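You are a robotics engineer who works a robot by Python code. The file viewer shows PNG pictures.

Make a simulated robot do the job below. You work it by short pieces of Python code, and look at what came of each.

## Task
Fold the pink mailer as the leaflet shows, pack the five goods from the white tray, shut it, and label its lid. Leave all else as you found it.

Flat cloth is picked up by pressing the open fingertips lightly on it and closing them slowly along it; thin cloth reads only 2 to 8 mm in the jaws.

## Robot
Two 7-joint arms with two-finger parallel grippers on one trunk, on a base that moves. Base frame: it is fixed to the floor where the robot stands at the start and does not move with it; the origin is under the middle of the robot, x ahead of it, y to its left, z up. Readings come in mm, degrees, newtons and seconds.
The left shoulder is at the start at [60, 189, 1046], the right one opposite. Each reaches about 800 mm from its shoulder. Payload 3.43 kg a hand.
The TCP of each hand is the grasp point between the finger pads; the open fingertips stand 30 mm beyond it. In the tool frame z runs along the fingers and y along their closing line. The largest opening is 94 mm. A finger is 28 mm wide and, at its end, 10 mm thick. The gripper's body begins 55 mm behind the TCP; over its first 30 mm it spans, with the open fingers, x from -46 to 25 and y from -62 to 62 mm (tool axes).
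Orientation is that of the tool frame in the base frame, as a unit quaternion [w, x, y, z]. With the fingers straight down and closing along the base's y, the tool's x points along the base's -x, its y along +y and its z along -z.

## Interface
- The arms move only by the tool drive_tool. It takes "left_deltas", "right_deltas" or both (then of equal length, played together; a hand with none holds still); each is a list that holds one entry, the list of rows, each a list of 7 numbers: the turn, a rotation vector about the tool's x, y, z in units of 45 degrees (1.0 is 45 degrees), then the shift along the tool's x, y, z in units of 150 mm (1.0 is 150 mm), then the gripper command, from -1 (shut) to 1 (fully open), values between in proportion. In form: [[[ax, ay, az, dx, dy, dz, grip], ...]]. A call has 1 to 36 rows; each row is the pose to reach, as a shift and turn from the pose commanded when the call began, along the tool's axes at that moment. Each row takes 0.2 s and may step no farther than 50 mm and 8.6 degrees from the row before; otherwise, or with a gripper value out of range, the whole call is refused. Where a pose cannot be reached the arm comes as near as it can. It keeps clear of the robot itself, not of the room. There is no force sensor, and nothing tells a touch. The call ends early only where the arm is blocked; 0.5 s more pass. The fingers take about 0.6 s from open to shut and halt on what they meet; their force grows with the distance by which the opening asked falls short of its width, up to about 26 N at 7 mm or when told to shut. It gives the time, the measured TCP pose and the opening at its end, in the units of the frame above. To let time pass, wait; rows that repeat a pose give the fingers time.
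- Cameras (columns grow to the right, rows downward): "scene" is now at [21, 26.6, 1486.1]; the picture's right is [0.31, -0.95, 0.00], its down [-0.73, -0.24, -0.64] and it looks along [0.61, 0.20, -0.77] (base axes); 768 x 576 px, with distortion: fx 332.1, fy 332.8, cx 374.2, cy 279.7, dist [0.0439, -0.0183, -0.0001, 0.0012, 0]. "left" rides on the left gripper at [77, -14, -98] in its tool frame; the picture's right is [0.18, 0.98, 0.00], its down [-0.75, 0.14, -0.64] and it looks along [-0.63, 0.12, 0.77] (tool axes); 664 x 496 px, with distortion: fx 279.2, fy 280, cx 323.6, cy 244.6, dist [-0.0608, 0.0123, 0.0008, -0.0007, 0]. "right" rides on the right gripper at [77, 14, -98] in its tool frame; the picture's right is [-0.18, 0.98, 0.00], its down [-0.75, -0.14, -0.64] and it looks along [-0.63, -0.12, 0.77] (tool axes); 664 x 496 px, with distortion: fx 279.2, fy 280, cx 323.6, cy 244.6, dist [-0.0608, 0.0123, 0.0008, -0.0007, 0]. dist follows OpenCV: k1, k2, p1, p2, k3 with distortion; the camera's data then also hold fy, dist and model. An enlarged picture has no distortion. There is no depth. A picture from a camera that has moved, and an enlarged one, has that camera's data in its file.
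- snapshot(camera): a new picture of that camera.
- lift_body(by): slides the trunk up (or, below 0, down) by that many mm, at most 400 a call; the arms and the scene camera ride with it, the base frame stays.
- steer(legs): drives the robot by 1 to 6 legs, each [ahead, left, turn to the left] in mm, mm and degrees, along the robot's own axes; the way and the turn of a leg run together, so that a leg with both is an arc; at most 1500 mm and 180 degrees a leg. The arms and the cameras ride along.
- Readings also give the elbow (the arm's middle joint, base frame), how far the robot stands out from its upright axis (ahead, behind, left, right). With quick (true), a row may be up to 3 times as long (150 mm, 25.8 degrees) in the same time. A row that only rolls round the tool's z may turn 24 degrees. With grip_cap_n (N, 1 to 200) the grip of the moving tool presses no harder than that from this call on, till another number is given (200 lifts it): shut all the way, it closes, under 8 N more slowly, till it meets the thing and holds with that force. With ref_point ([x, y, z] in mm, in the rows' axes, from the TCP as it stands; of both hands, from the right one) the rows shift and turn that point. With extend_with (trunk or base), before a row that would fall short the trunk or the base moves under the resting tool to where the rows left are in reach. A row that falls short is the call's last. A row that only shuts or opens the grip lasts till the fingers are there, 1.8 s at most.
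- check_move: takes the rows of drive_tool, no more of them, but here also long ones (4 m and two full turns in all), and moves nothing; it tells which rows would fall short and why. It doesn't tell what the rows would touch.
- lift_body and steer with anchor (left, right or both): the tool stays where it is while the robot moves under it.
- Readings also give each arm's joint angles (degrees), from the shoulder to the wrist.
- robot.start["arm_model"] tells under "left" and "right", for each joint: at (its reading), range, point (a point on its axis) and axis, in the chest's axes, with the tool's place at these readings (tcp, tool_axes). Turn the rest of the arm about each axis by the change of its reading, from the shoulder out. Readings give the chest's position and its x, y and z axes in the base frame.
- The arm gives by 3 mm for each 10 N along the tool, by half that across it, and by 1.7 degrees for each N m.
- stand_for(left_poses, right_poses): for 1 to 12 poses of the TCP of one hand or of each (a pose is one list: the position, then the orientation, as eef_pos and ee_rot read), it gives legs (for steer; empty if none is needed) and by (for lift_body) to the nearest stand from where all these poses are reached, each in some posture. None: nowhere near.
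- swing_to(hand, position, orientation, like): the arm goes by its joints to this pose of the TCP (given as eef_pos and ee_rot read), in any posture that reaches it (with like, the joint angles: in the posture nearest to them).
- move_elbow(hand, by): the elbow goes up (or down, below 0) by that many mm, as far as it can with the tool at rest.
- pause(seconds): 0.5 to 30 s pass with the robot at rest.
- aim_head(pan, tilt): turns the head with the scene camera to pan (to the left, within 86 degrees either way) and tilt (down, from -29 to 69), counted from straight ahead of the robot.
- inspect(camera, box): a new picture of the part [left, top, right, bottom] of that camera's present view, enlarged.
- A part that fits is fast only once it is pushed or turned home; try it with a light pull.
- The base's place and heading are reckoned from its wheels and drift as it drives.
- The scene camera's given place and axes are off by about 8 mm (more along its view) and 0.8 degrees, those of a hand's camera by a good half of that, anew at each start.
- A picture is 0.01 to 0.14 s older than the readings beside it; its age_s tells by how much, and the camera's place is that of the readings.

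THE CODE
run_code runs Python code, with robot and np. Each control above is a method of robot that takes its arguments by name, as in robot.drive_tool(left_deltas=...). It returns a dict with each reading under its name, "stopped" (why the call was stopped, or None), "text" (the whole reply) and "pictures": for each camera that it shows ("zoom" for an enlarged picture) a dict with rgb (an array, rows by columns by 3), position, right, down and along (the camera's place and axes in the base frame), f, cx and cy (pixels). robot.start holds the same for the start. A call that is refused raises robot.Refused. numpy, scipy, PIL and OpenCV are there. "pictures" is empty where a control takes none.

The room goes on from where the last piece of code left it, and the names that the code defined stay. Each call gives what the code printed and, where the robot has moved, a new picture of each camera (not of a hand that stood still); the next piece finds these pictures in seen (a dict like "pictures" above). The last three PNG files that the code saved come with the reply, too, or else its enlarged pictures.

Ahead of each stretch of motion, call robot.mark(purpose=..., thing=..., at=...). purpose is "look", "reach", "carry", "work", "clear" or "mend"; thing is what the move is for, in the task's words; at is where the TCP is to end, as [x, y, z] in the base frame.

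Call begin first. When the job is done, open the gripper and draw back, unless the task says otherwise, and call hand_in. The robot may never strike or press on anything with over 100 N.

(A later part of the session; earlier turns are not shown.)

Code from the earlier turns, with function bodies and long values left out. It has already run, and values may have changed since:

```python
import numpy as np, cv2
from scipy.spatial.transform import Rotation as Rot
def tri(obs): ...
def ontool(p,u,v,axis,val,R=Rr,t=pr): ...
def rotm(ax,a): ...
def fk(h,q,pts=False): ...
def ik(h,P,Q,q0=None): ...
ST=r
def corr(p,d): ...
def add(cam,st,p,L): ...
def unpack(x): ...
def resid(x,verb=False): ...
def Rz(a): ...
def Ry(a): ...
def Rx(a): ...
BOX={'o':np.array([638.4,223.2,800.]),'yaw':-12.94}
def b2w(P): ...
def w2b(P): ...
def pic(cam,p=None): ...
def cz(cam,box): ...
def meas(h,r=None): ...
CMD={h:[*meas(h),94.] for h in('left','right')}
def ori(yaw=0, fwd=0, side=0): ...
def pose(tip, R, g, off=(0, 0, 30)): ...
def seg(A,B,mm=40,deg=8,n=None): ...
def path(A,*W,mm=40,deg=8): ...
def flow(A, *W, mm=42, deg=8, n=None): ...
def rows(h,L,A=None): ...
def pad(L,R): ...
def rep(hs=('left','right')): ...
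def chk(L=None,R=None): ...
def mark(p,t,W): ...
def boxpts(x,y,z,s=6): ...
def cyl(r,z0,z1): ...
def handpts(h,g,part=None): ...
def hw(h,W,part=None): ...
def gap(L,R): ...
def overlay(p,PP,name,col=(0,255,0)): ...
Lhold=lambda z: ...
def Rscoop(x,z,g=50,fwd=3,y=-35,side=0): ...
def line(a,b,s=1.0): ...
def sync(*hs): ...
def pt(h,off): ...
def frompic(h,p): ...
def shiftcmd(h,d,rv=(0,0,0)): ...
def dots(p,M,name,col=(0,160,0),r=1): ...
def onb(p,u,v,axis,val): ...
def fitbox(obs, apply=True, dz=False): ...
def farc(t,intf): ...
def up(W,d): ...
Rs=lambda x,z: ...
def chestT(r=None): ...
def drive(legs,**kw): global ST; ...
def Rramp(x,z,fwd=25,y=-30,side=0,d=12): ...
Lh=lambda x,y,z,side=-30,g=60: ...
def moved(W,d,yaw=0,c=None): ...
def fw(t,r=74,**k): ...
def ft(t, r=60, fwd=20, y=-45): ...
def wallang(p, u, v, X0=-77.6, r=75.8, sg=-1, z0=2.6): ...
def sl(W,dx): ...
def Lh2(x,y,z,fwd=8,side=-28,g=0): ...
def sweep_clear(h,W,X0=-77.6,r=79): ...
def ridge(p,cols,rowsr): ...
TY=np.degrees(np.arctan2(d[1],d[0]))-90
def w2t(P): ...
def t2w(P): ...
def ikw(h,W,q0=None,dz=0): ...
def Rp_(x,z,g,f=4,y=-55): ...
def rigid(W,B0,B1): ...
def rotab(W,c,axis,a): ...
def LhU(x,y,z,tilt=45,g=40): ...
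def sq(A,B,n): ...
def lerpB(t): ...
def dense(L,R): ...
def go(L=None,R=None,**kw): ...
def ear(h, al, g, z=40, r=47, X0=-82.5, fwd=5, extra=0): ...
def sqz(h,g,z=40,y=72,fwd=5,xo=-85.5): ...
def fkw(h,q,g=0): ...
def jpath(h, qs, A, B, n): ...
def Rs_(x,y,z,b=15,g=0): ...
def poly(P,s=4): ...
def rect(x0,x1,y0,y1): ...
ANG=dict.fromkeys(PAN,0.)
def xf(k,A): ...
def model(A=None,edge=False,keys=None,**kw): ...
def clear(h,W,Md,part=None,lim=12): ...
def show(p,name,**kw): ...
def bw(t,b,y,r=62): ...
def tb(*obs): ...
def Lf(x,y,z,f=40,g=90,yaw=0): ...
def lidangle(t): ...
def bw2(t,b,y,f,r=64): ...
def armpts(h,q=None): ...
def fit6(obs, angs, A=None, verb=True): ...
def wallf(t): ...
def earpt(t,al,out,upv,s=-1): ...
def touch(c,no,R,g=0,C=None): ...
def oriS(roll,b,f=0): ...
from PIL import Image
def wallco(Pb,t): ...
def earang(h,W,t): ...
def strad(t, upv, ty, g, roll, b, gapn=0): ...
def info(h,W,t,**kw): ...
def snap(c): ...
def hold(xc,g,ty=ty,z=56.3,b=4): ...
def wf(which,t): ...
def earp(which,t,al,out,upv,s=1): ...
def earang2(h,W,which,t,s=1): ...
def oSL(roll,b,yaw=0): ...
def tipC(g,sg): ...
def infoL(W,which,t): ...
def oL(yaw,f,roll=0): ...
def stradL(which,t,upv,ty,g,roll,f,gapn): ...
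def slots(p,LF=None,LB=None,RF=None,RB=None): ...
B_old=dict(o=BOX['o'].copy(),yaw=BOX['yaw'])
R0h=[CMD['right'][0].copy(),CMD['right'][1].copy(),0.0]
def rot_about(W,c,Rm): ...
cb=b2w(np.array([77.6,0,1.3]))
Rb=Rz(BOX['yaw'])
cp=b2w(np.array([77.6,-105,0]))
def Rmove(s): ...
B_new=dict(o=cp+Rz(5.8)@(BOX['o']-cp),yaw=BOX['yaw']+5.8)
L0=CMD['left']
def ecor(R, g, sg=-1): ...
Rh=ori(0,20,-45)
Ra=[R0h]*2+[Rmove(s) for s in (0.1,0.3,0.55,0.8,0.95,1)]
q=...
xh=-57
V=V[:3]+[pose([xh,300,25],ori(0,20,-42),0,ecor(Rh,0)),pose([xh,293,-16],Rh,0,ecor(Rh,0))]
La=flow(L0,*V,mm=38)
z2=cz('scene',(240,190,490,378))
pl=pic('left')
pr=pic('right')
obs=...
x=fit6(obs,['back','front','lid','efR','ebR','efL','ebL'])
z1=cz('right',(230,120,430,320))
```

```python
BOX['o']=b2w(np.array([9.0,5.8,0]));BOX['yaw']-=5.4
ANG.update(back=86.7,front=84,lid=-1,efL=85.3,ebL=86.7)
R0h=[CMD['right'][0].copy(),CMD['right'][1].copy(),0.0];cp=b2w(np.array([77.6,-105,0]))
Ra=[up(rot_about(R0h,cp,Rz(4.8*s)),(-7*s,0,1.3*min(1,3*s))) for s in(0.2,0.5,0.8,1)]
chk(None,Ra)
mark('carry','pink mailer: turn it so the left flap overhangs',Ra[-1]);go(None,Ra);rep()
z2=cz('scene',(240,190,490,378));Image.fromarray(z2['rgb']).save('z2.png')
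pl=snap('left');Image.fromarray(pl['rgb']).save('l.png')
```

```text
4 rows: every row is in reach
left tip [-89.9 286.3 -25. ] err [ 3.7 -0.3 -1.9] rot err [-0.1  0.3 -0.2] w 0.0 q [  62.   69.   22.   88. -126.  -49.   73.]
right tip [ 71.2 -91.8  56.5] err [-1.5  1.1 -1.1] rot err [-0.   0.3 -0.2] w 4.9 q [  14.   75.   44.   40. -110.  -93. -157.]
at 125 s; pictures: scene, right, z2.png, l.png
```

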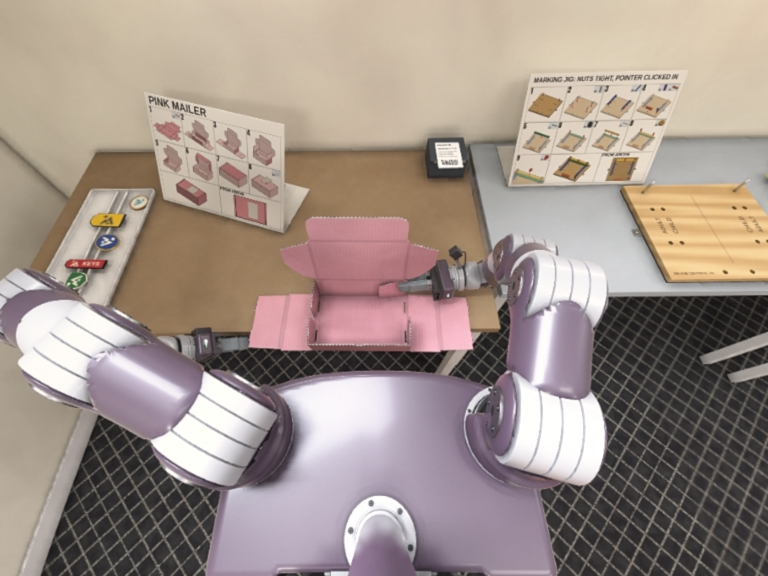

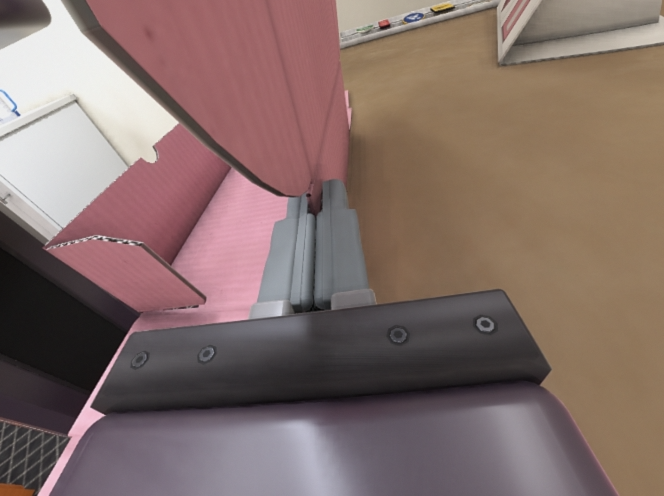

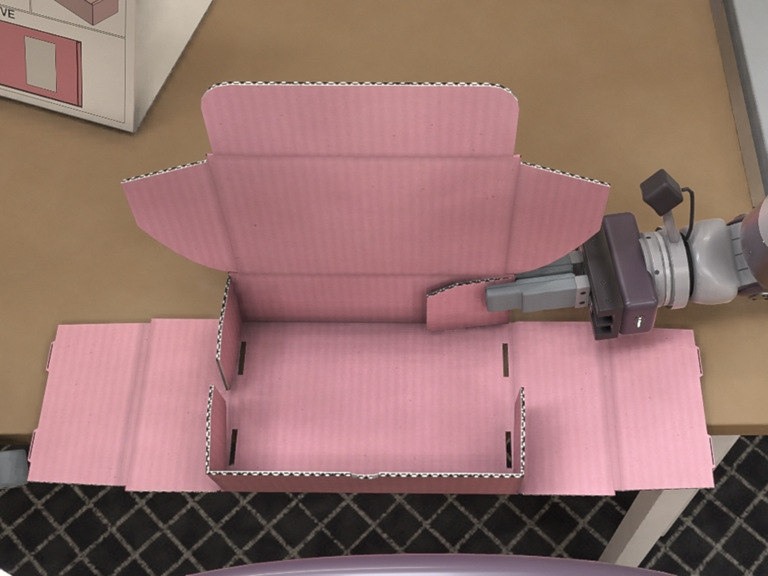

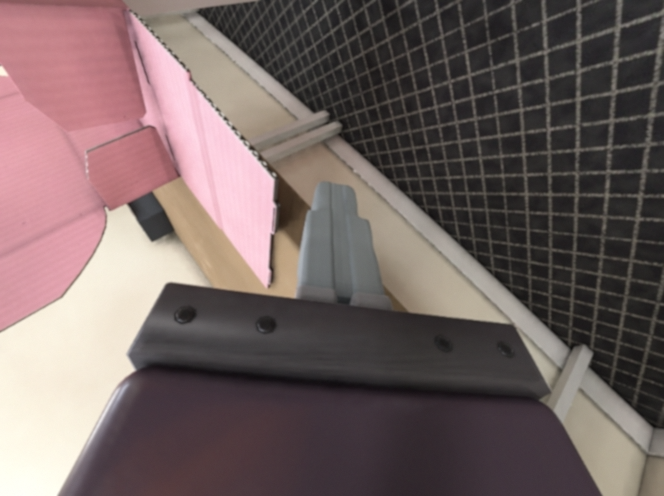

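```python
obs=slots(z2,LF=((235,429),(231,465)),LB=((240,375),(244,342)),RF=((508,431),(509,467)),RB=((506,377),(505,343)))+[(z2,713,487,'inR',(-70.7,-279.8,1.3)),(z2,59,325,'inL',(70.7,279.8,1.3)),(z2,28,481,'inL',(-70.7,279.8,1.3)),(z2,125,491,'outL',(-77.7,198.6,1.3)),(z2,693,330,'inR',(70.7,-279.8,1.3)),
(z2,610,185,'flapR',(271.5,-177.5,1.3)),(z2,122,182,'flapL',(271.5,177.5,1.3)),(z2,230,274,'back',(153.4,118,1.3)),(z2,523,475,'front',(-153.4,-118.2,1.3)),(z2,208,472,'front',(-153.4,118.2,1.3)),(z2,523,389,'efR',(-135.9,-190,1.3)),(z2,212,386,'efL',(-135.9,190,1.3)),(z2,217,359,'ebL',(135.9,190,1.3)),
(pl,276,175,'inL',(-70.7,279.8,1.3)),(pl,268,287,'inL',(70.7,279.8,1.3)),(pl,189,72,'outL',(-77.7,198.6,1.3))]
x=fit6(obs,['back','front','lid','efR','efL','ebL'])
BOX['o']=b2w(np.array([x[0],x[1],0]));BOX['yaw']+=x[2]
print('table',w2t(BOX['o']).round(1),BOX['yaw']-TY,w2t(b2w(np.array([-70.7,280,0.]))).round(1));rep()
print(np.degrees(Rot.from_matrix(Rz(BOX['yaw']).T@CMD['right'][1]@oriS(0,4).T).as_rotvec()).round(1))
```

```text
dx dy yaw pitch roll dz [-15.2  -5.3   4.7  -0.8   0.1  -0.8] {'back': 85.3, 'front': 83.7, 'lid': -0.3, 'efR': 87.3, 'efL': 85.5, 'ebL': 86.5} res [0.6 0.7 0.6 0.2 0.7 0.7 0.5 0.6 0.5 0.8 0.5 0.9 0.5 0.1 0.5 1.3 0.8 0.9 0.7 0.  0.6 1.7 1.3 0.2]
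table [23.  36.6  0. ] -1.2441367318884318 [-41.6 318.1   0. ]
left tip [-50.5 296.7 -25. ] err [ 3.6 -0.6 -1.9] rot err [-0.1  0.3 -0.2] w 0.0 q [  62.   69.   22.   88. -126.  -49.   73.]
right tip [ 79.1 -93.3  56.5] err [-1.4  1.2 -1.1] rot err [-0.   0.3 -0.2] w 4.9 q [  14.   75.   44.   40. -110.  -93. -157.]
[-0.2  4.   6.6]
at 125 s; pictures: none, as the robot has not moved
```

```python
ANG.update(back=86,front=84,lid=0,efL=85.5,ebL=86.5,efR=87.5)
def lift(s,th,r,x,side,f,g=0):
    # s=+1 left hand/left flap, -1 right; tip edge of the inner finger at radius r on the flap's outer face
    a=np.radians(th);c=np.array([x,s*(120+r*np.cos(a)+1.3*np.sin(a)),1.3+r*np.sin(a)-1.3*np.cos(a)])
    return pose(c,ori(0,f,-s*side),g,(0,-s*(g/2+10),30))
def hook(s,th,d,x,side,f):
    a=np.radians(th);b=np.radians(90-side);e=np.array([x,s*(120+162*np.cos(a)+1.3*np.sin(a)),1.3+162*np.sin(a)-1.3*np.cos(a)])
    return pose(e+d*np.array([0,-s*np.cos(b),-np.sin(b)]),ori(0,f,-s*side),0,(0,-s*10,30))
K=[hook(1,-1.5,19,-56,45,20),hook(1,12,19,-55,45,20),hook(1,28,20,-53,45,20),lift(1,45,140,-48,44,19),lift(1,62,134,-28,34,16),lift(1,76,131,-8,24,14)]
La=seg(CMD['left'],K[0],n=3)+flow(K[0],*K[1:],mm=20)
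R0h=[CMD['right'][0].copy(),CMD['right'][1].copy(),0.0];cp=b2w(np.array([77.6,-95,0]))
Ra=[up(rot_about(R0h,cp,Rz(-6.2*s)),(0,0,-1.3)) for s in(0.1,0.5,0.85,1)]
q=np.array(ST['left_joint angles'])
for W in La:
    q,e=ikw('left',W,q);Pt=w2t(hw('left',W));ov=Pt[Pt[:,2]<4]
    print(clear('left',W,model(keys=['front','efL','ebL','flapL','lid']),None,25),w2b(W[0]+W[1]@[0,-10,30]).round(0),q.round(0),round(e,1),ov[:,0].max().round(1) if len(ov) else None)
chk(La,Ra)
```

```text
{} [-55. 283. -17.] [  62.   69.   23.   89. -125.  -48.   71.] 0.0 -12.0
{} [-55. 276. -17.] [  62.   68.   24.   90. -124.  -47.   70.] 0.0 -12.8
{} [-56. 268. -18.] [  61.   68.   24.   91. -123.  -47.   68.] 0.0 -13.6
{} [-56. 268.   1.] [  61.   64.   25.   94. -123.  -47.   69.] 0.0 -13.2
{} [-55. 265.  20.] [  61.   61.   25.   97. -123.  -47.   69.] 0.0 -32.5
{} [-54. 261.  38.] [  60.   57.   25.  100. -122.  -47.   69.] 0.0 None
{} [-54. 253.  55.] [  59.   53.   25.  104. -122.  -47.   69.] 0.0 None
{} [-52. 244.  71.] [  58.   50.   26.  107. -120.  -47.   69.] 0.0 None
{} [-51. 233.  86.] [  57.   46.   26.  110. -119.  -46.   68.] 0.0 None
{} [-48. 220.  99.] [  54.   43.   27.  113. -117.  -46.   68.] 0.0 None
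{} [-43. 207. 108.] [  50.   38.   28.  117. -112.  -42.   67.] 0.0 None
{} [-34. 194. 115.] [  45.   33.   29.  120. -107.  -39.   66.] 0.0 None
{} [-26. 180. 120.] [  39.   29.   30.  122. -102.  -36.   66.] 0.0 None
{} [-17. 167. 125.] [ 33.  25.  31. 124. -95. -32.  66.] 0.0 None
{} [ -8. 153. 128.] [ 26.  21.  31. 125. -90. -27.  67.] 0.0 None
15 rows: every row is in reach
at 125 s; pictures: scene
```

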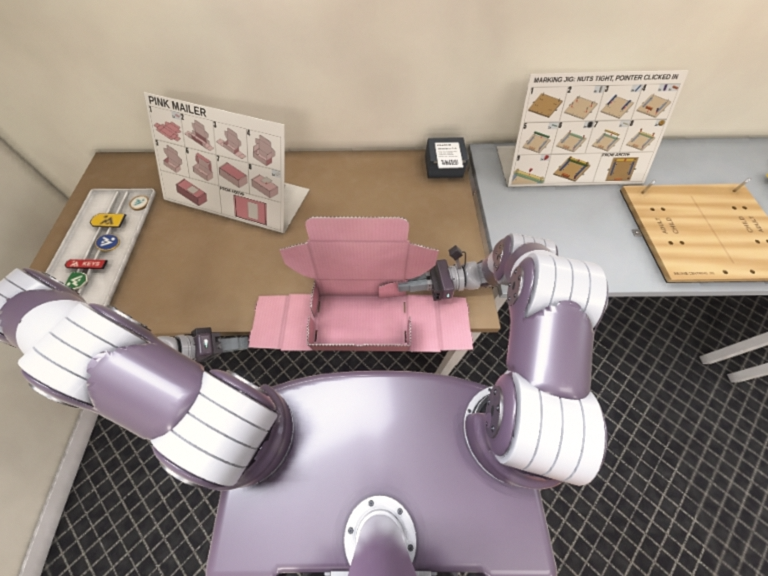

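```python
mark('work','pink mailer: fold up the left side wall',La[-1]);go(La,Ra);rep()
z2=cz('scene',(240,190,490,378));Image.fromarray(z2['rgb']).save('z2.png')
```

```text
left tip [ -4.2 160.  122. ] err [ 3.9 -2.  -2.1] rot err [-0.2  0.  -0.2] w 0.0 q [ 25.  22.  30. 125. -90. -28.  67.]
right tip [ 77.8 -95.1  56.1] err [-2.8 -0.3 -0.2] rot err [ 0.1  0.1 -0.4] w 4.8 q [  16.   71.   49.   44. -106.  -90. -161.]
at 128 s; pictures: scene, right, left, z2.png
```

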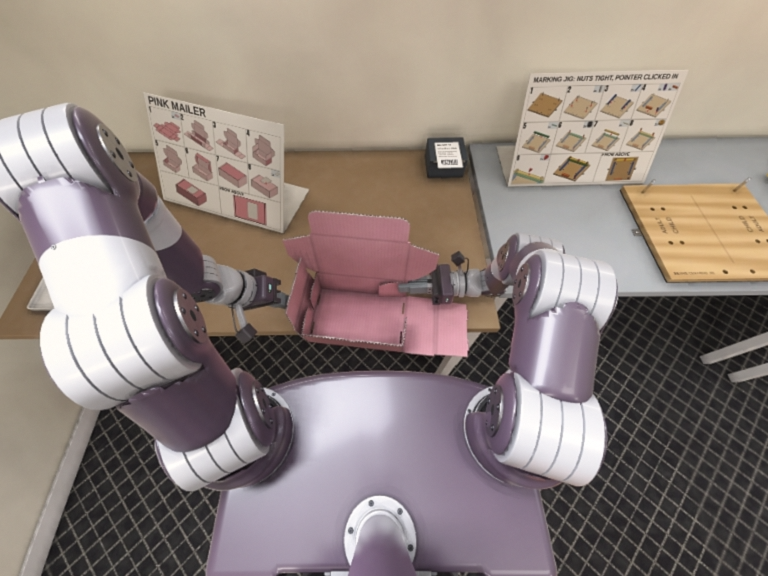

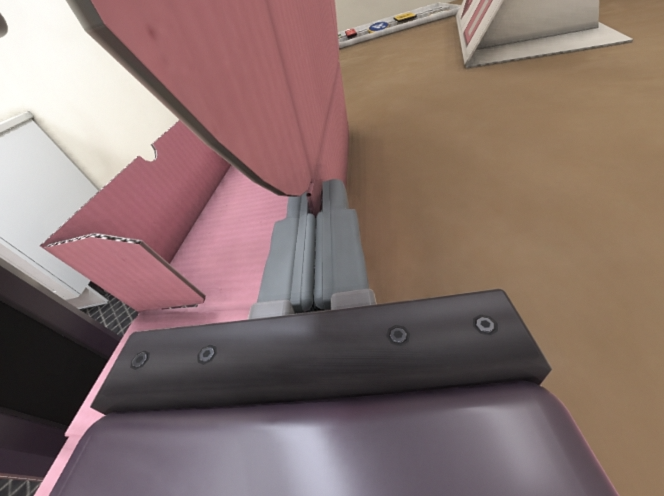

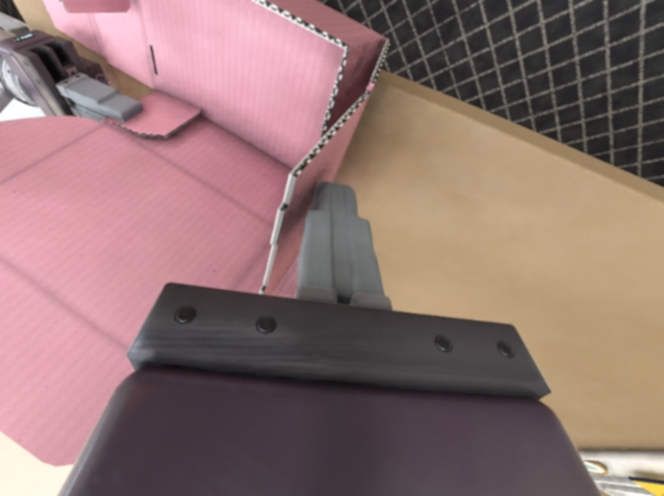

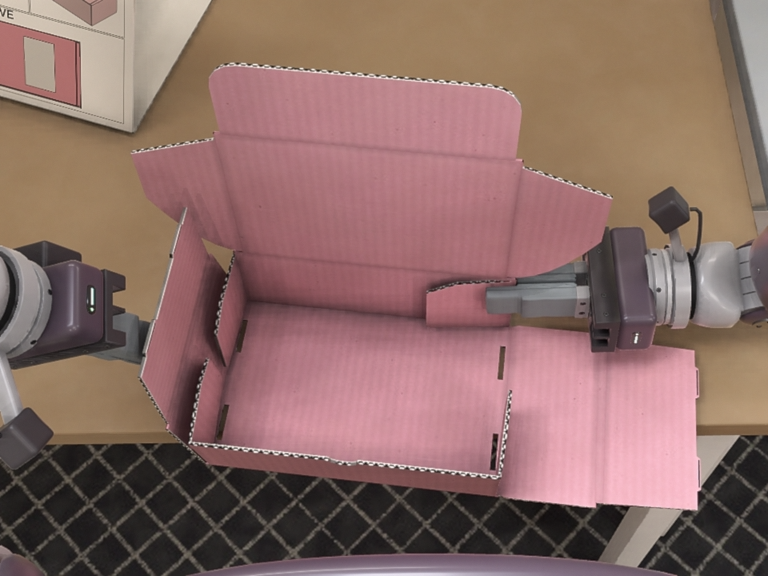

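```python
pl=pic('left');pr=pic('right')
obs=slots(z2,LF=((226,405),(219,439)),LB=((240,351),(246,320)),RF=((495,434),(493,470)),RB=((501,379),(503,346)))+[(z2,697,510,'inR',(-70.7,-279.8,1.3)),(z2,694,351,'inR',(70.7,-279.8,1.3)),
(z2,612,197,'flapR',(271.5,-177.5,1.3)),(z2,132,152,'flapL',(271.5,177.5,1.3)),(z2,236,251,'back',(153.4,118,1.3)),(z2,501,476,'front',(-153.4,-118.2,1.3)),(z2,191,442,'front',(-153.4,118.2,1.3)),(z2,511,390,'efR',(-135.9,-190,1.3)),(z2,207,359,'efL',(-135.9,190,1.3)),(z2,215,335,'ebL',(135.9,190,1.3)),
(z2,186,208,'inL',(70.7,279.8,1.3)),(z2,141,378,'inL',(-70.7,279.8,1.3)),(pl,293,174,'inL',(-70.7,279.8,1.3)),(pl,262,293,'inL',(70.7,279.8,1.3)),(pl,387,41,'outL',(-77.7,198.6,1.3)),(pl,346,46,'front',(-153.4,118.2,1.3))]
x=fit6(obs,['back','front','lid','efR','efL','ebL','outL','inL'],dict(ANG,outL=75))
```

```text
dx dy yaw pitch roll dz [ 9.6  6.  -5.8 -0.9 -0.1 -3.5] {'back': 83.9, 'front': 85.7, 'lid': 1.3, 'efR': 87.5, 'efL': 85.6, 'ebL': 87.5, 'outL': 77.9, 'inL': 11.8} res [ 2.5  2.8  2.7  1.9  1.3  0.6  0.9  1.   0.1  0.5  1.1  1.4  1.3  0.7  0.6  0.8  1.5  0.3  2.9  3.8  4.4  9.2 17.2  1.8]
at 128 s; pictures: none, as the robot has not moved
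```

```python
obs=[o for o in obs if not(o[0] is pl and o[1]==387)]
x=fit6(obs,['back','front','lid','efR','efL','ebL','outL','inL'],dict(ANG,outL=75))
BOX['o']=b2w(np.array([x[0],x[1],0]));BOX['yaw']+=x[2]
ANG.update(dict(zip(['back','front','lid','efR','efL','ebL','outL','inL'],x[6:].round(1))))
show(pl,'o.png');rep();print('table',w2t(BOX['o']).round(1),BOX['yaw']-TY)
print(np.degrees(Rot.from_matrix(Rz(BOX['yaw']).T@meas('right')[1]@oriS(0,4).T).as_rotvec()).round(1))
z3=cz('left',(230,10,450,175));Image.fromarray(z3['rgb']).save('z3.png')
```

```text
dx dy yaw pitch roll dz [ 9.7  6.  -6.1  0.8 -0.  -0.2] {'back': 86.5, 'front': 81.9, 'lid': 0.3, 'efR': 87.7, 'efL': 87.2, 'ebL': 87.5, 'outL': 100.6, 'inL': -38.6} res [0.8 0.1 1.3 0.6 1.  0.8 0.4 0.8 0.8 0.5 0.4 1.  1.1 0.7 1.8 0.2 0.5 0.2 3.6 2.5 2.2 6.1 1.2]
left tip [-30.2 151.6 122. ] err [ 4.  -1.5 -2.1] rot err [-0.2  0.  -0.2] w 0.0 q [ 25.  22.  30. 125. -90. -28.  67.]
right tip [ 78.5 -93.3  56.1] err [-2.7 -0.6 -0.2] rot err [ 0.1  0.1 -0.4] w 4.8 q [  16.   71.   49.   44. -106.  -90. -161.]
table [32.9 42.5  0. ] -7.362935477580649
[-0.   4.1  6.2]
at 128 s; pictures: o.png, z3.png
```

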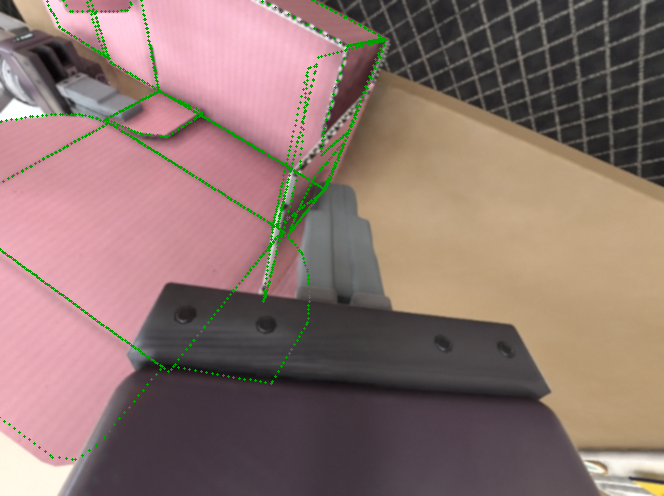

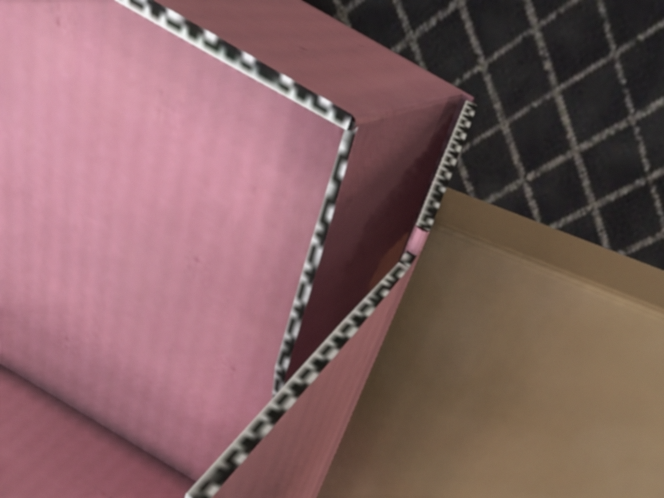

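```python
obs3=obs+[(pl,372,86,'outL',(-77.7,198.6,1.3))]
x=fit6(obs3,['back','front','lid','efR','efL','ebL','outL','inL'],dict(ANG,outL=70,inL=20))
ANG.update(outL=x[12],inL=x[13],front=84)
def inpt(s,phi,r2,x,Yo=120):
    p=np.radians(phi);ps=(p-np.pi/2)/2
    h=np.array([Yo-7.4*np.sin(ps),79.9+7.4*np.cos(ps)]);c=h+r2*np.array([np.cos(p),np.sin(p)])+1.3*np.array([np.sin(p),-np.cos(p)])
    return np.array([x,s*c[0],c[1]]),np.array([0,s*np.sin(p),-np.cos(p)])
def roll(s,phi,r2,x,side,f,g):
    c,no=inpt(s,phi,r2,x);R=ori(0,f,-s*side)
    C=np.array([[a,-s*y,30] for a in(-14,14) for y in(g/2,g/2+10)]);c0=C[np.argmin(C@R.T@no)]
    W=pose(c,R,g,c0);xc=w2b(W[0]+W[1]@[0,0,30])[0];return up(W,(x-xc,0,0))
def outer(s,W): return [w2b(W[0]+W[1]@np.array(v)).round(0).tolist() for v in([14,s*W[2]/2,30],[14,s*(W[2]/2-2.5),7])]
K=[roll(1,112,50,0,21,15,4),roll(1,132,56,22,19,15,38),roll(1,152,59,30,16,15,66),roll(1,170,60,31,14,15,78),roll(1,186,60,31,13,15,77)]
La=flow(CMD['left'],*K,mm=17)
q=np.array(ST['left_joint angles'])
for W in La:
    q,e=ikw('left',W,q)
    print(clear('left',W,model(keys=['front','efL','ebL','flapL','lid','back']),None,25),w2b(W[0]+W[1]@[14,-W[2]/2-10,30]).round(0),round(W[2]),outer(1,W),q.round(0),round(e,1))
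chk(La,None)
```

```text
dx dy yaw pitch roll dz [ 1.6  0.   0.   0.  -0.2 -4.8] {'back': 85.4, 'front': 83.2, 'lid': 0.4, 'efR': 87.3, 'efL': 86.0, 'ebL': 86.9, 'outL': 76.5, 'inL': 15.1} res [1.9 1.5 1.4 1.3 0.8 0.6 0.6 0.8 0.7 0.6 0.9 2.  0.6 0.3 0.6 0.6 0.4 0.3 2.4 2.2 1.3 8.4 2.6 1.5]
{} [-38. 125. 131.] 1 [[-39.0, 135.0, 127.0], [-45.0, 141.0, 148.0]] [ 21.  20.  30. 126. -88. -27.  68.] 0.0
{} [-27. 112. 134.] 2 [[-28.0, 124.0, 129.0], [-34.0, 129.0, 151.0]] [ 17.  20.  29. 125. -87. -26.  70.] 0.0
{} [-16. 103. 134.] 4 [[-16.0, 116.0, 129.0], [-22.0, 121.0, 151.0]] [ 14.  21.  28. 124. -87. -25.  71.] 0.0
{} [ -2.  90. 133.] 22 [[-2.0, 120.0, 123.0], [-8.0, 125.0, 144.0]] [ 11.  23.  27. 122. -87. -23.  73.] 0.0
{} [ 11.  77. 126.] 45 [[11.0, 129.0, 109.0], [5.0, 134.0, 131.0]] [  8.  25.  28. 119. -84. -21.  73.] 0.0
{} [ 17.  62. 113.] 68 [[17.0, 137.0, 92.0], [11.0, 141.0, 114.0]] [  6.  24.  33. 115. -78. -19.  69.] 0.0
{'ebL': 15} [ 17.  47. 100.] 78 [[17.0, 132.0, 78.0], [12.0, 135.0, 101.0]] [  2.  23.  39. 111. -71. -17.  64.] 0.0
{'ebL': 9} [17. 45. 82.] 77 [[17.0, 130.0, 63.0], [12.0, 132.0, 85.0]] [  1.  22.  45. 106. -65. -16.  60.] 0.0
8 rows: every row is in reach
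at 128 s; pictures: scene
```

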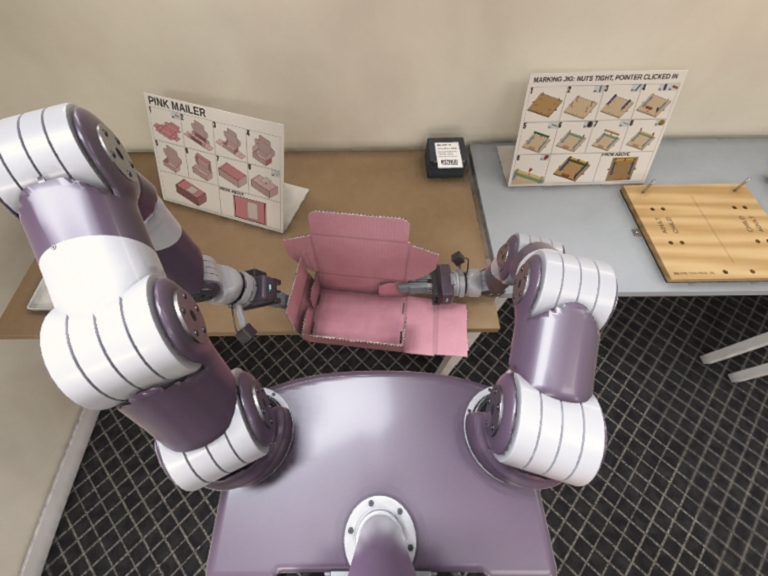

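```python
obs4=[o for o in obs3 if not(o[0] is pl and o[1]==262)]
x=fit6(obs4,['back','front','lid','efR','efL','ebL','outL','inL'],dict(ANG,outL=70,inL=20))
P1=tri([(z2,141,378),(pl,293,174)]) if False else None
K=[roll(1,112,50,0,21,15,10),roll(1,132,55,22,19,15,48),roll(1,152,58,30,16,15,76),roll(1,170,59,31,14,15,76),roll(1,186,59,31,13,15,76)]
La=flow(CMD['left'],*K,mm=12)
for W in La: print(w2b(W[0]+W[1]@[14,-W[2]/2-10,30]).round(0),round(W[2]),outer(1,W))
```

```text
dx dy yaw pitch roll dz [ 0.6  0.   0.  -0.4  0.1 -1.2] {'back': 85.9, 'front': 83.5, 'lid': -0.2, 'efR': 87.7, 'efL': 86.5, 'ebL': 87.4, 'outL': 76.6, 'inL': 13.6} res [1.  0.6 1.1 0.2 0.9 0.5 0.4 0.3 0.2 0.1 0.6 0.9 1.3 0.6 1.1 0.6 0.1 0.1 0.4 0.4 0.2 1.5 0.7]
[-41. 129. 130.] 2 [[-41.0, 140.0, 125.0], [-48.0, 146.0, 146.0]]
[-34. 119. 132.] 4 [[-34.0, 132.0, 127.0], [-40.0, 138.0, 148.0]]
[-26. 110. 133.] 6 [[-27.0, 126.0, 127.0], [-33.0, 132.0, 149.0]]
[-18. 104. 134.] 9 [[-19.0, 121.0, 127.0], [-25.0, 127.0, 149.0]]
[-11.  98. 135.] 16 [[-11.0, 122.0, 125.0], [-16.0, 127.0, 147.0]]
[  0.  89. 132.] 33 [[0.0, 130.0, 118.0], [-5.0, 135.0, 140.0]]
[  9.  80. 128.] 50 [[9.0, 137.0, 108.0], [3.0, 142.0, 130.0]]
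[ 15.  71. 119.] 68 [[15.0, 145.0, 96.0], [9.0, 149.0, 118.0]]
[ 17.  62. 111.] 76 [[17.0, 144.0, 88.0], [11.0, 148.0, 110.0]]
[ 17.  51. 104.] 76 [[17.0, 134.0, 82.0], [12.0, 137.0, 104.0]]
[17. 47. 95.] 76 [[17.0, 130.0, 74.0], [12.0, 133.0, 97.0]]
[17. 46. 82.] 76 [[17.0, 130.0, 63.0], [12.0, 132.0, 85.0]]
at 128 s; pictures: none, as the robot has not moved
```

```python
mark('work','pink mailer: roll the left inner wall over',La[-1]);go(La,None);rep()
z2=cz('scene',(240,190,490,378));Image.fromarray(z2['rgb']).save('z2.png')
```

```text
left tip [34.2 93.8 75. ] err [3.3 0.5 0. ] rot err [-0.4  0.2 -0.1] w 75.6 q [  1.  24.  42. 108. -66. -17.  60.]
right tip [ 78.4 -93.5  56.2] err [-2.8 -0.7 -0.1] rot err [ 0.   0.1 -0.2] w 4.8 q [  16.   71.   49.   44. -106.  -90. -161.]
at 131 s; pictures: scene, left, z2.png
```

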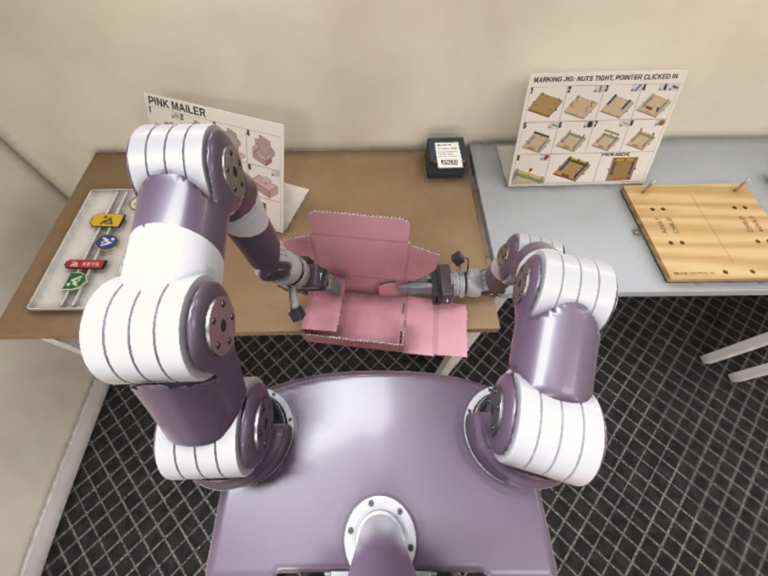

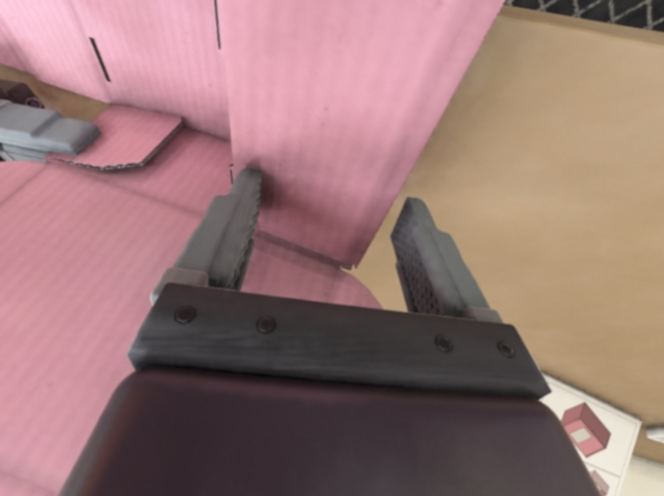

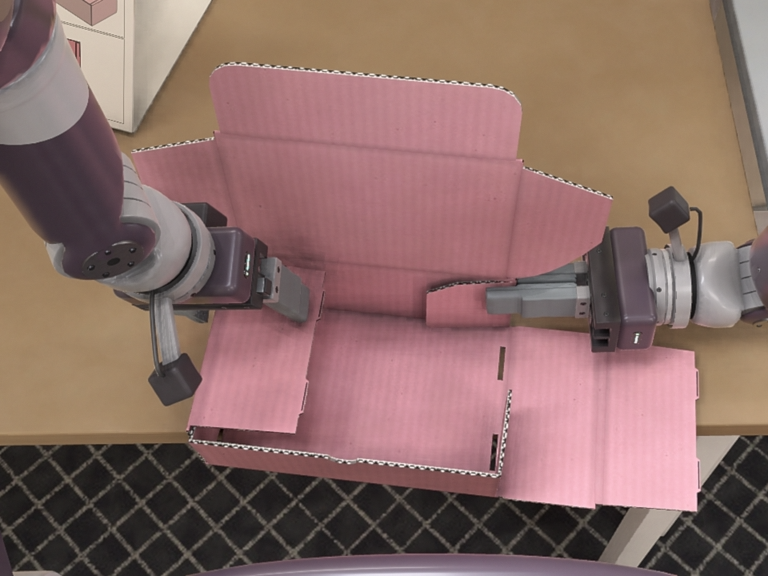

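```python
def rollg(s,phi,r2,x,side,f,Yo):
    c,no=inpt(s,phi,r2,x);g=(Yo-abs(c[1]))/np.cos(np.radians(side));return roll(s,phi,r2,x,side,f,g)
La=[rollg(1,196,59,31,12,15,128),rollg(1,206,59,31,10.5,16,126),rollg(1,216,59,31,9,17,124.5),rollg(1,226,59,31,7,18,124),rollg(1,236,60,31,5,19,124),rollg(1,245,60,31,3.5,20,124),rollg(1,253,61,31,2,20,124),rollg(1,260,61,31,1,20,124)]
for W in La: print(clear('left',W,model(keys=['front','flapL','lid','back']),None,25),w2b(W[0]+W[1]@[14,-W[2]/2,30]).round(0),round(W[2],1),outer(1,W))
chk(La,None)
mark('work','pink mailer: roll the left inner wall down',La[-1]);go(La,None);rep()
z2=cz('scene',(270,240,420,353));Image.fromarray(z2['rgb']).save('z2.png')
```

```text
{} [17. 57. 69.] 72.6 [[17.0, 128.0, 54.0], [12.0, 130.0, 77.0]]
{} [18. 60. 59.] 67.0 [[18.0, 126.0, 47.0], [11.0, 128.0, 69.0]]
{} [18. 65. 50.] 60.3 [[18.0, 124.0, 40.0], [11.0, 125.0, 62.0]]
{} [18. 71. 41.] 53.2 [[18.0, 124.0, 35.0], [11.0, 124.0, 57.0]]
{} [18. 78. 33.] 45.9 [[18.0, 124.0, 29.0], [10.0, 123.0, 51.0]]
{} [18. 86. 28.] 37.8 [[18.0, 124.0, 25.0], [10.0, 123.0, 47.0]]
{} [18. 94. 23.] 30.4 [[18.0, 124.0, 22.0], [10.0, 122.0, 44.0]]
{} [ 18. 101.  21.] 23.2 [[18.0, 124.0, 20.0], [10.0, 122.0, 42.0]]
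8 rows: every row is in reach
left tip [ 35.2 107.8  29.3] err [ 4.2 -4.   3.9] rot err [-1.2 -0.2 -0.3] w 27.0 q [ -4.   3.  88.  75. -26.  -7.  24.]
right tip [ 78.5 -94.9  56.2] err [-2.7 -2.2  0. ] rot err [-0.   0.  -0.3] w 4.8 q [  16.   71.   49.   44. -106.  -90. -161.]
at 133 s; pictures: scene, left, z2.png
```

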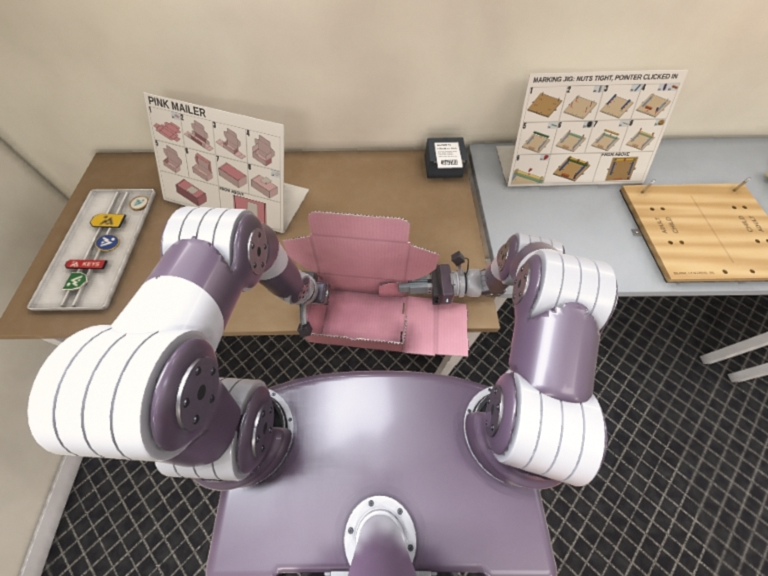

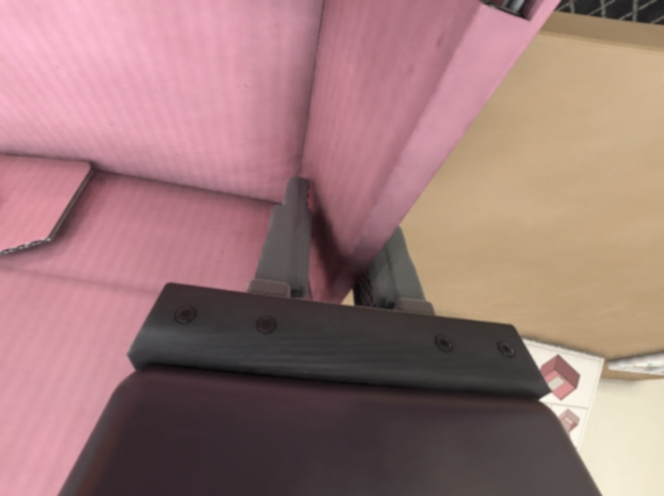

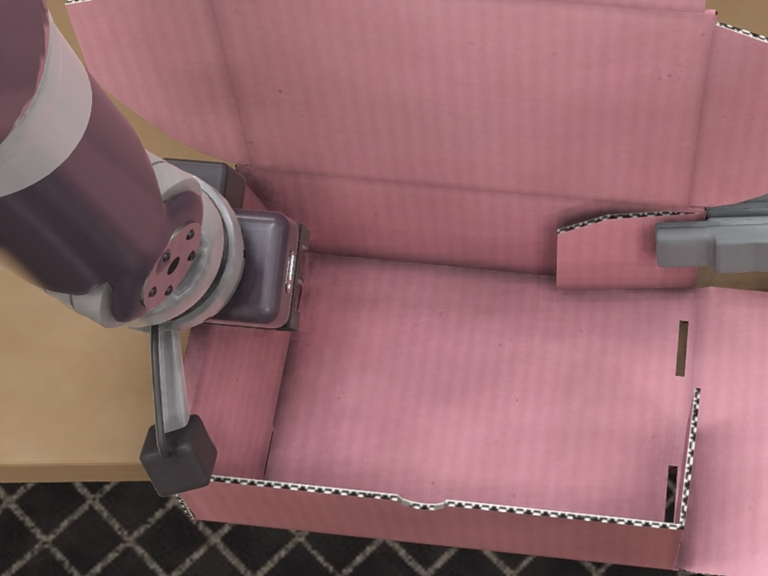

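```python
z3=cz('left',(230,0,570,255));Image.fromarray(z3['rgb']).save('z3.png')
pr=snap('right');Image.fromarray(pr['rgb']).save('r.png')
z2=cz('scene',(295,290,375,350));Image.fromarray(z2['rgb']).save('z2.png')
```

```text
at 133 s; pictures: z3.png, r.png, z2.png
```

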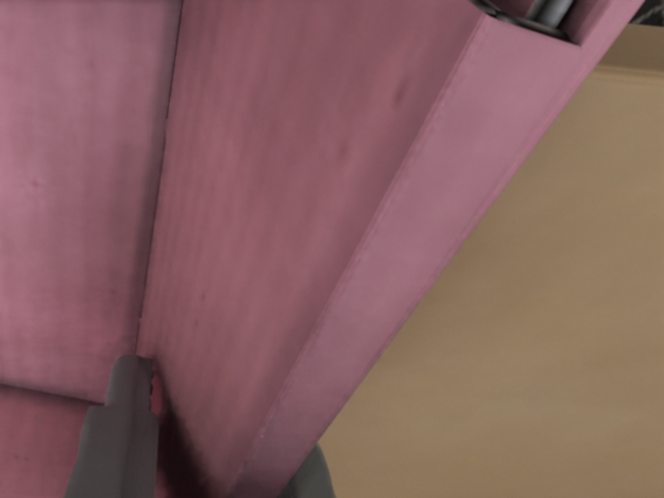

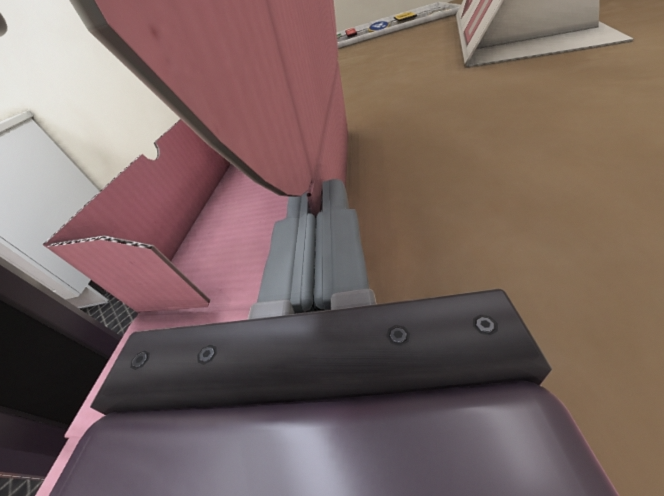

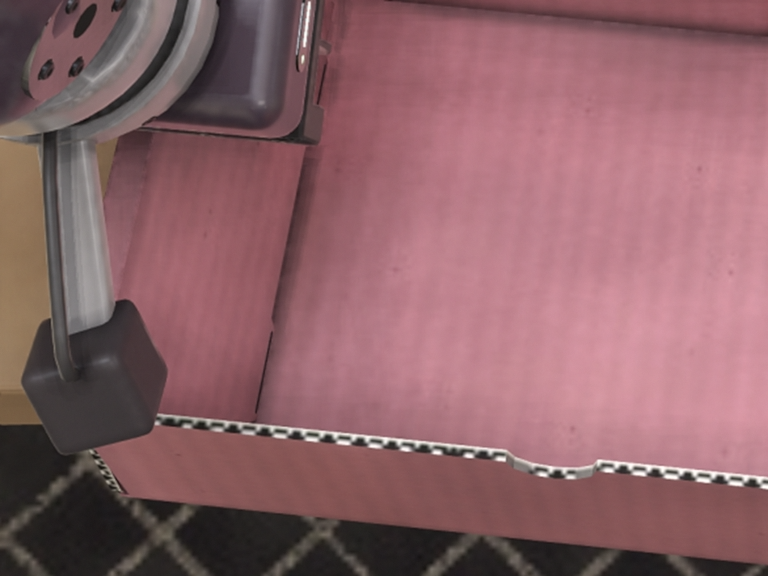

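```python
print('foot',onb(z2,272,325,2,2.6).round(1),onb(z2,258,410,2,2.6).round(1),onb(z2,300,175,2,5).round(1),onb(z3,182,2,2,4).round(1),onb(z3,140,325,2,4).round(1))
print('strip ends at X=-73',onb(z3,483,14,0,-73).round(1),onb(z3,580,45,0,-73).round(1))
print('strip sides z=81',onb(z3,250,460,2,80).round(1),onb(z3,318,445,2,81).round(1),onb(z3,483,14,2,80).round(1),onb(z3,590,70,2,81).round(1))
rep();print(outer(1,[*meas('left'),27.]),pt('left',(14,-13.5,30)))
```

```text
foot [-27.6  88.4   2.6] [-51.9  87.4   2.6] [16.1 88.6  5. ] [-49.4  87.6   4. ] [28.9 88.4  4. ]
strip ends at X=-73 [-73.  115.7  67.3] [-73.  124.4  68.1]
strip sides z=81 [-20.4 112.   80. ] [-28.9 119.6  81. ] [-75.9 110.9  80. ] [-75.  119.1  81. ]
left tip [ 35.2 107.8  29.3] err [ 4.2 -4.   3.9] rot err [-1.2 -0.2 -0.3] w 27.0 q [ -4.   3.  88.  75. -26.  -7.  24.]
right tip [ 78.5 -94.9  56.2] err [-2.7 -2.2  0. ] rot err [-0.   0.  -0.3] w 4.8 q [  16.   71.   49.   44. -106.  -90. -161.]
[[22.0, 121.0, 24.0], [14.0, 120.0, 46.0]] [22.04 94.23 24.96]
at 133 s; pictures: none, as the robot has not moved
```

```python
def sq(s,y,z,g,x=31,f=20,side=0): return pose([x,s*y,z],ori(0,f,-s*side),g)
La=[sq(1,109.5,30,21,side=1),sq(1,112,31,14,side=0.5),sq(1,114,31,7),sq(1,114.8,30.5,0)]
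mark('work','pink mailer: press the left inner wall out against the ears',La[-1]);go(La,None);rep()
z3=cz('left',(230,0,570,255));Image.fromarray(z3['rgb']).save('z3.png')
z2=cz('scene',(295,290,375,350));Image.fromarray(z2['rgb']).save('z2.png')
```

```text
left tip [ 32.2 109.5  29. ] err [ 1.1 -4.4 -1.5] rot err [-2.1 -0.1  0.2] w 23.9 q [ -4.   4.  87.  77. -21.  -8.  19.]
right tip [ 78.1 -94.7  56.4] err [-2.9 -1.9  0.3] rot err [-0.3  0.1  0.1] w 4.8 q [  16.   72.   49.   44. -106.  -90. -161.]
at 135 s; pictures: scene, z3.png, z2.png
```

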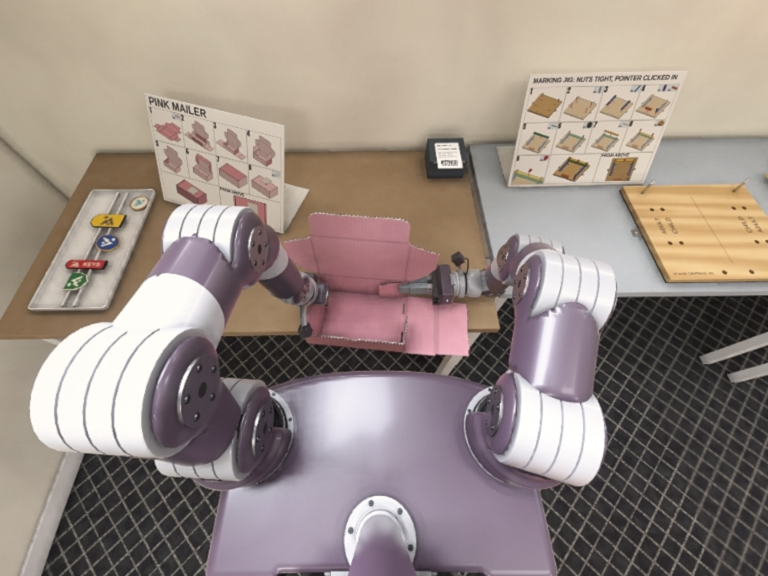

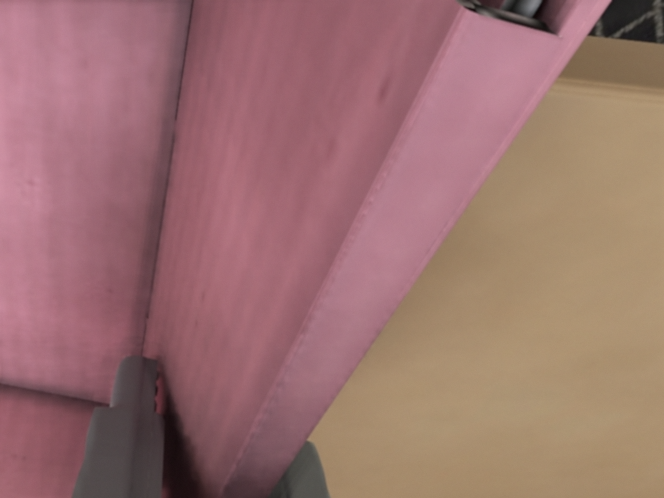

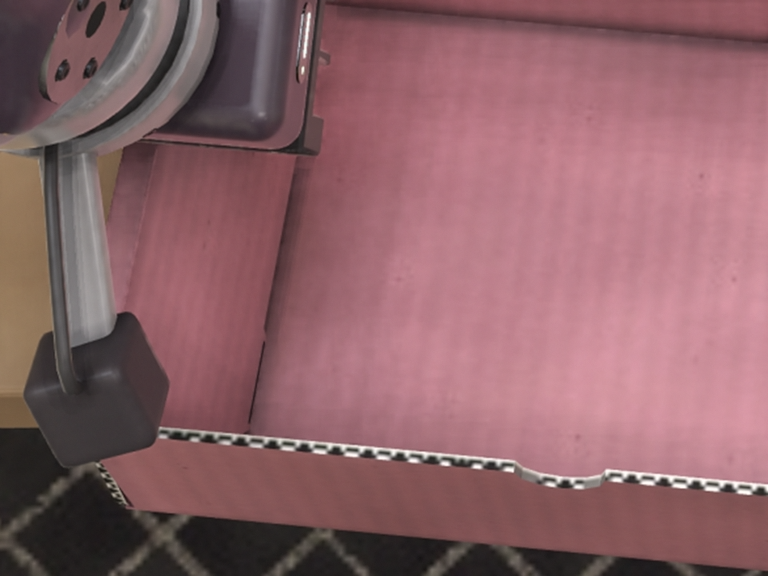

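```python
W0=CMD['left'];cR=b2w(np.array([25,121,47.]));Rb=Rz(BOX['yaw'])
La=[up(rot_about(W0,cR,Rb@Rx(-a)@Rb.T),(0,dy,dz)) for a,dy,dz in[(2,2,0.3),(4,4,0.6),(5.5,6,0.8)]]
mark('work','pink mailer: press the left inner wall out against the ears',La[-1]);go(La,None);rep()
z3=cz('left',(230,0,570,255));Image.fromarray(z3['rgb']).save('z3.png')
z2=cz('scene',(295,290,375,350));Image.fromarray(z2['rgb']).save('z2.png')
```

```text
left tip [ 35.4 117.5  31.5] err [ 4.4 -1.8 -0.4] rot err [ 0.3  0.  -0.3] w 16.2 q [  0.  12.  74.  85. -34. -13.  28.]
right tip [ 78.1 -91.9  55.7] err [-3.   0.9 -0.6] rot err [ 0.   0.2 -0.1] w 4.8 q [  15.   72.   49.   44. -105.  -90. -161.]
at 136 s; pictures: scene, left, z3.png, z2.png
```

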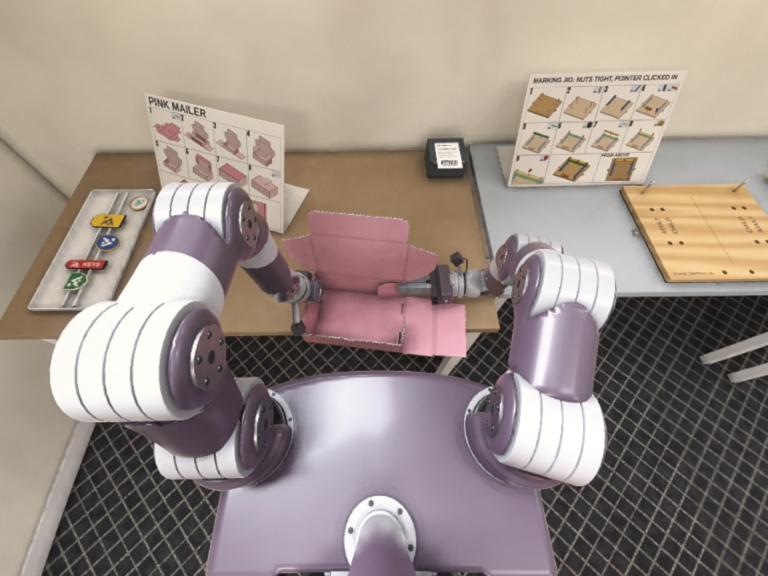

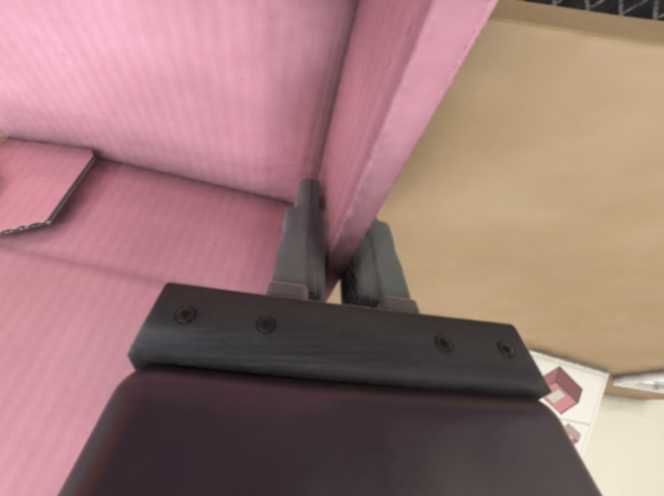

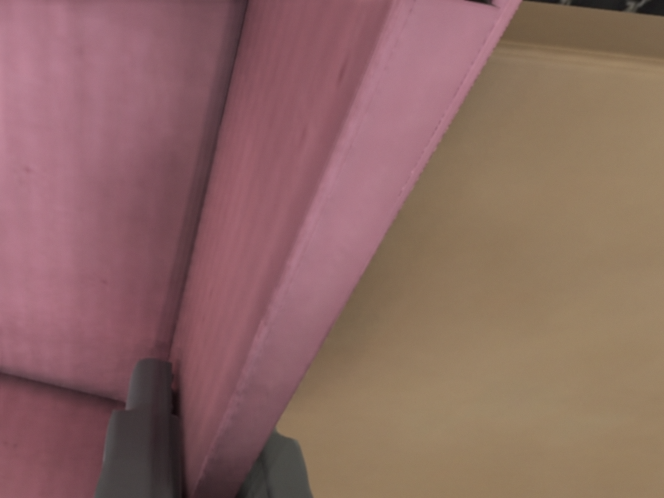

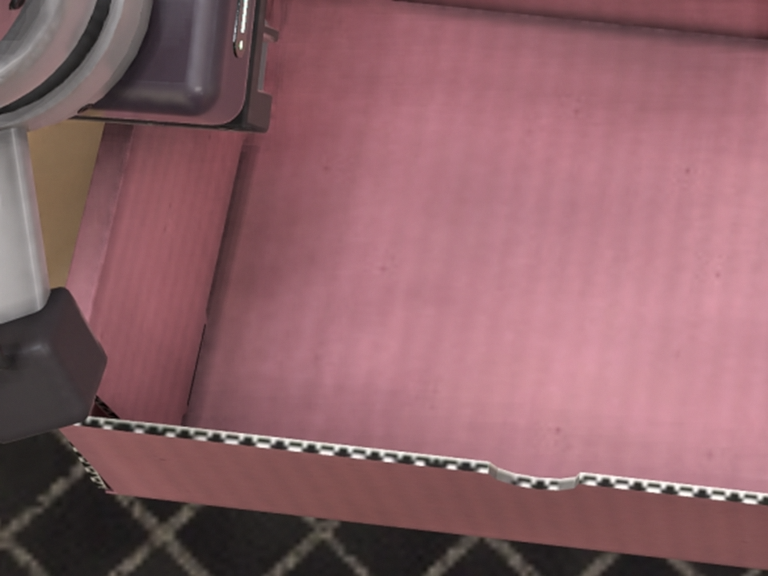

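```python
print('foot',onb(z2,205,325,2,2.6).round(1),onb(z2,189,405,2,2.6).round(1),onb(z3,246,2,2,5).round(1),onb(z3,170,350,2,5).round(1))
print('strip',onb(z3,400,5,2,81).round(1),onb(z3,495,10,2,81).round(1),onb(z3,205,480,2,81).round(1),onb(z3,250,470,2,81).round(1))
print('front wall corner',onb(z2,110,492,2,0).round(1),'notch',onb(z2,490,465,2,77).round(1),onb(z2,580,477,2,77).round(1))
print(outer(1,[*meas('left'),16.2]),pt('left',(14,-8.1,30)),pt('left',(0,-5.8,-24)))
```

```text
foot [-28.6 107.3   2.6] [-51.6 106.9   2.6] [-49.8 108.    5. ] [ 41.2 107.9   5. ]
strip [-73.3 119.4  81. ] [-74.4 125.7  81. ] [ -5.9 120.1  81. ] [-12.5 126.7  81. ]
front wall corner [-77.  123.4   0. ] notch [-84.4  13.9  77. ] [-84.9  -8.1  77. ]
[[22.0, 125.0, 26.0], [14.0, 125.0, 48.0]] [ 22.22 109.09  27.49] [ 16.95 116.43  82.59]
at 136 s; pictures: none, as the robot has not moved
```

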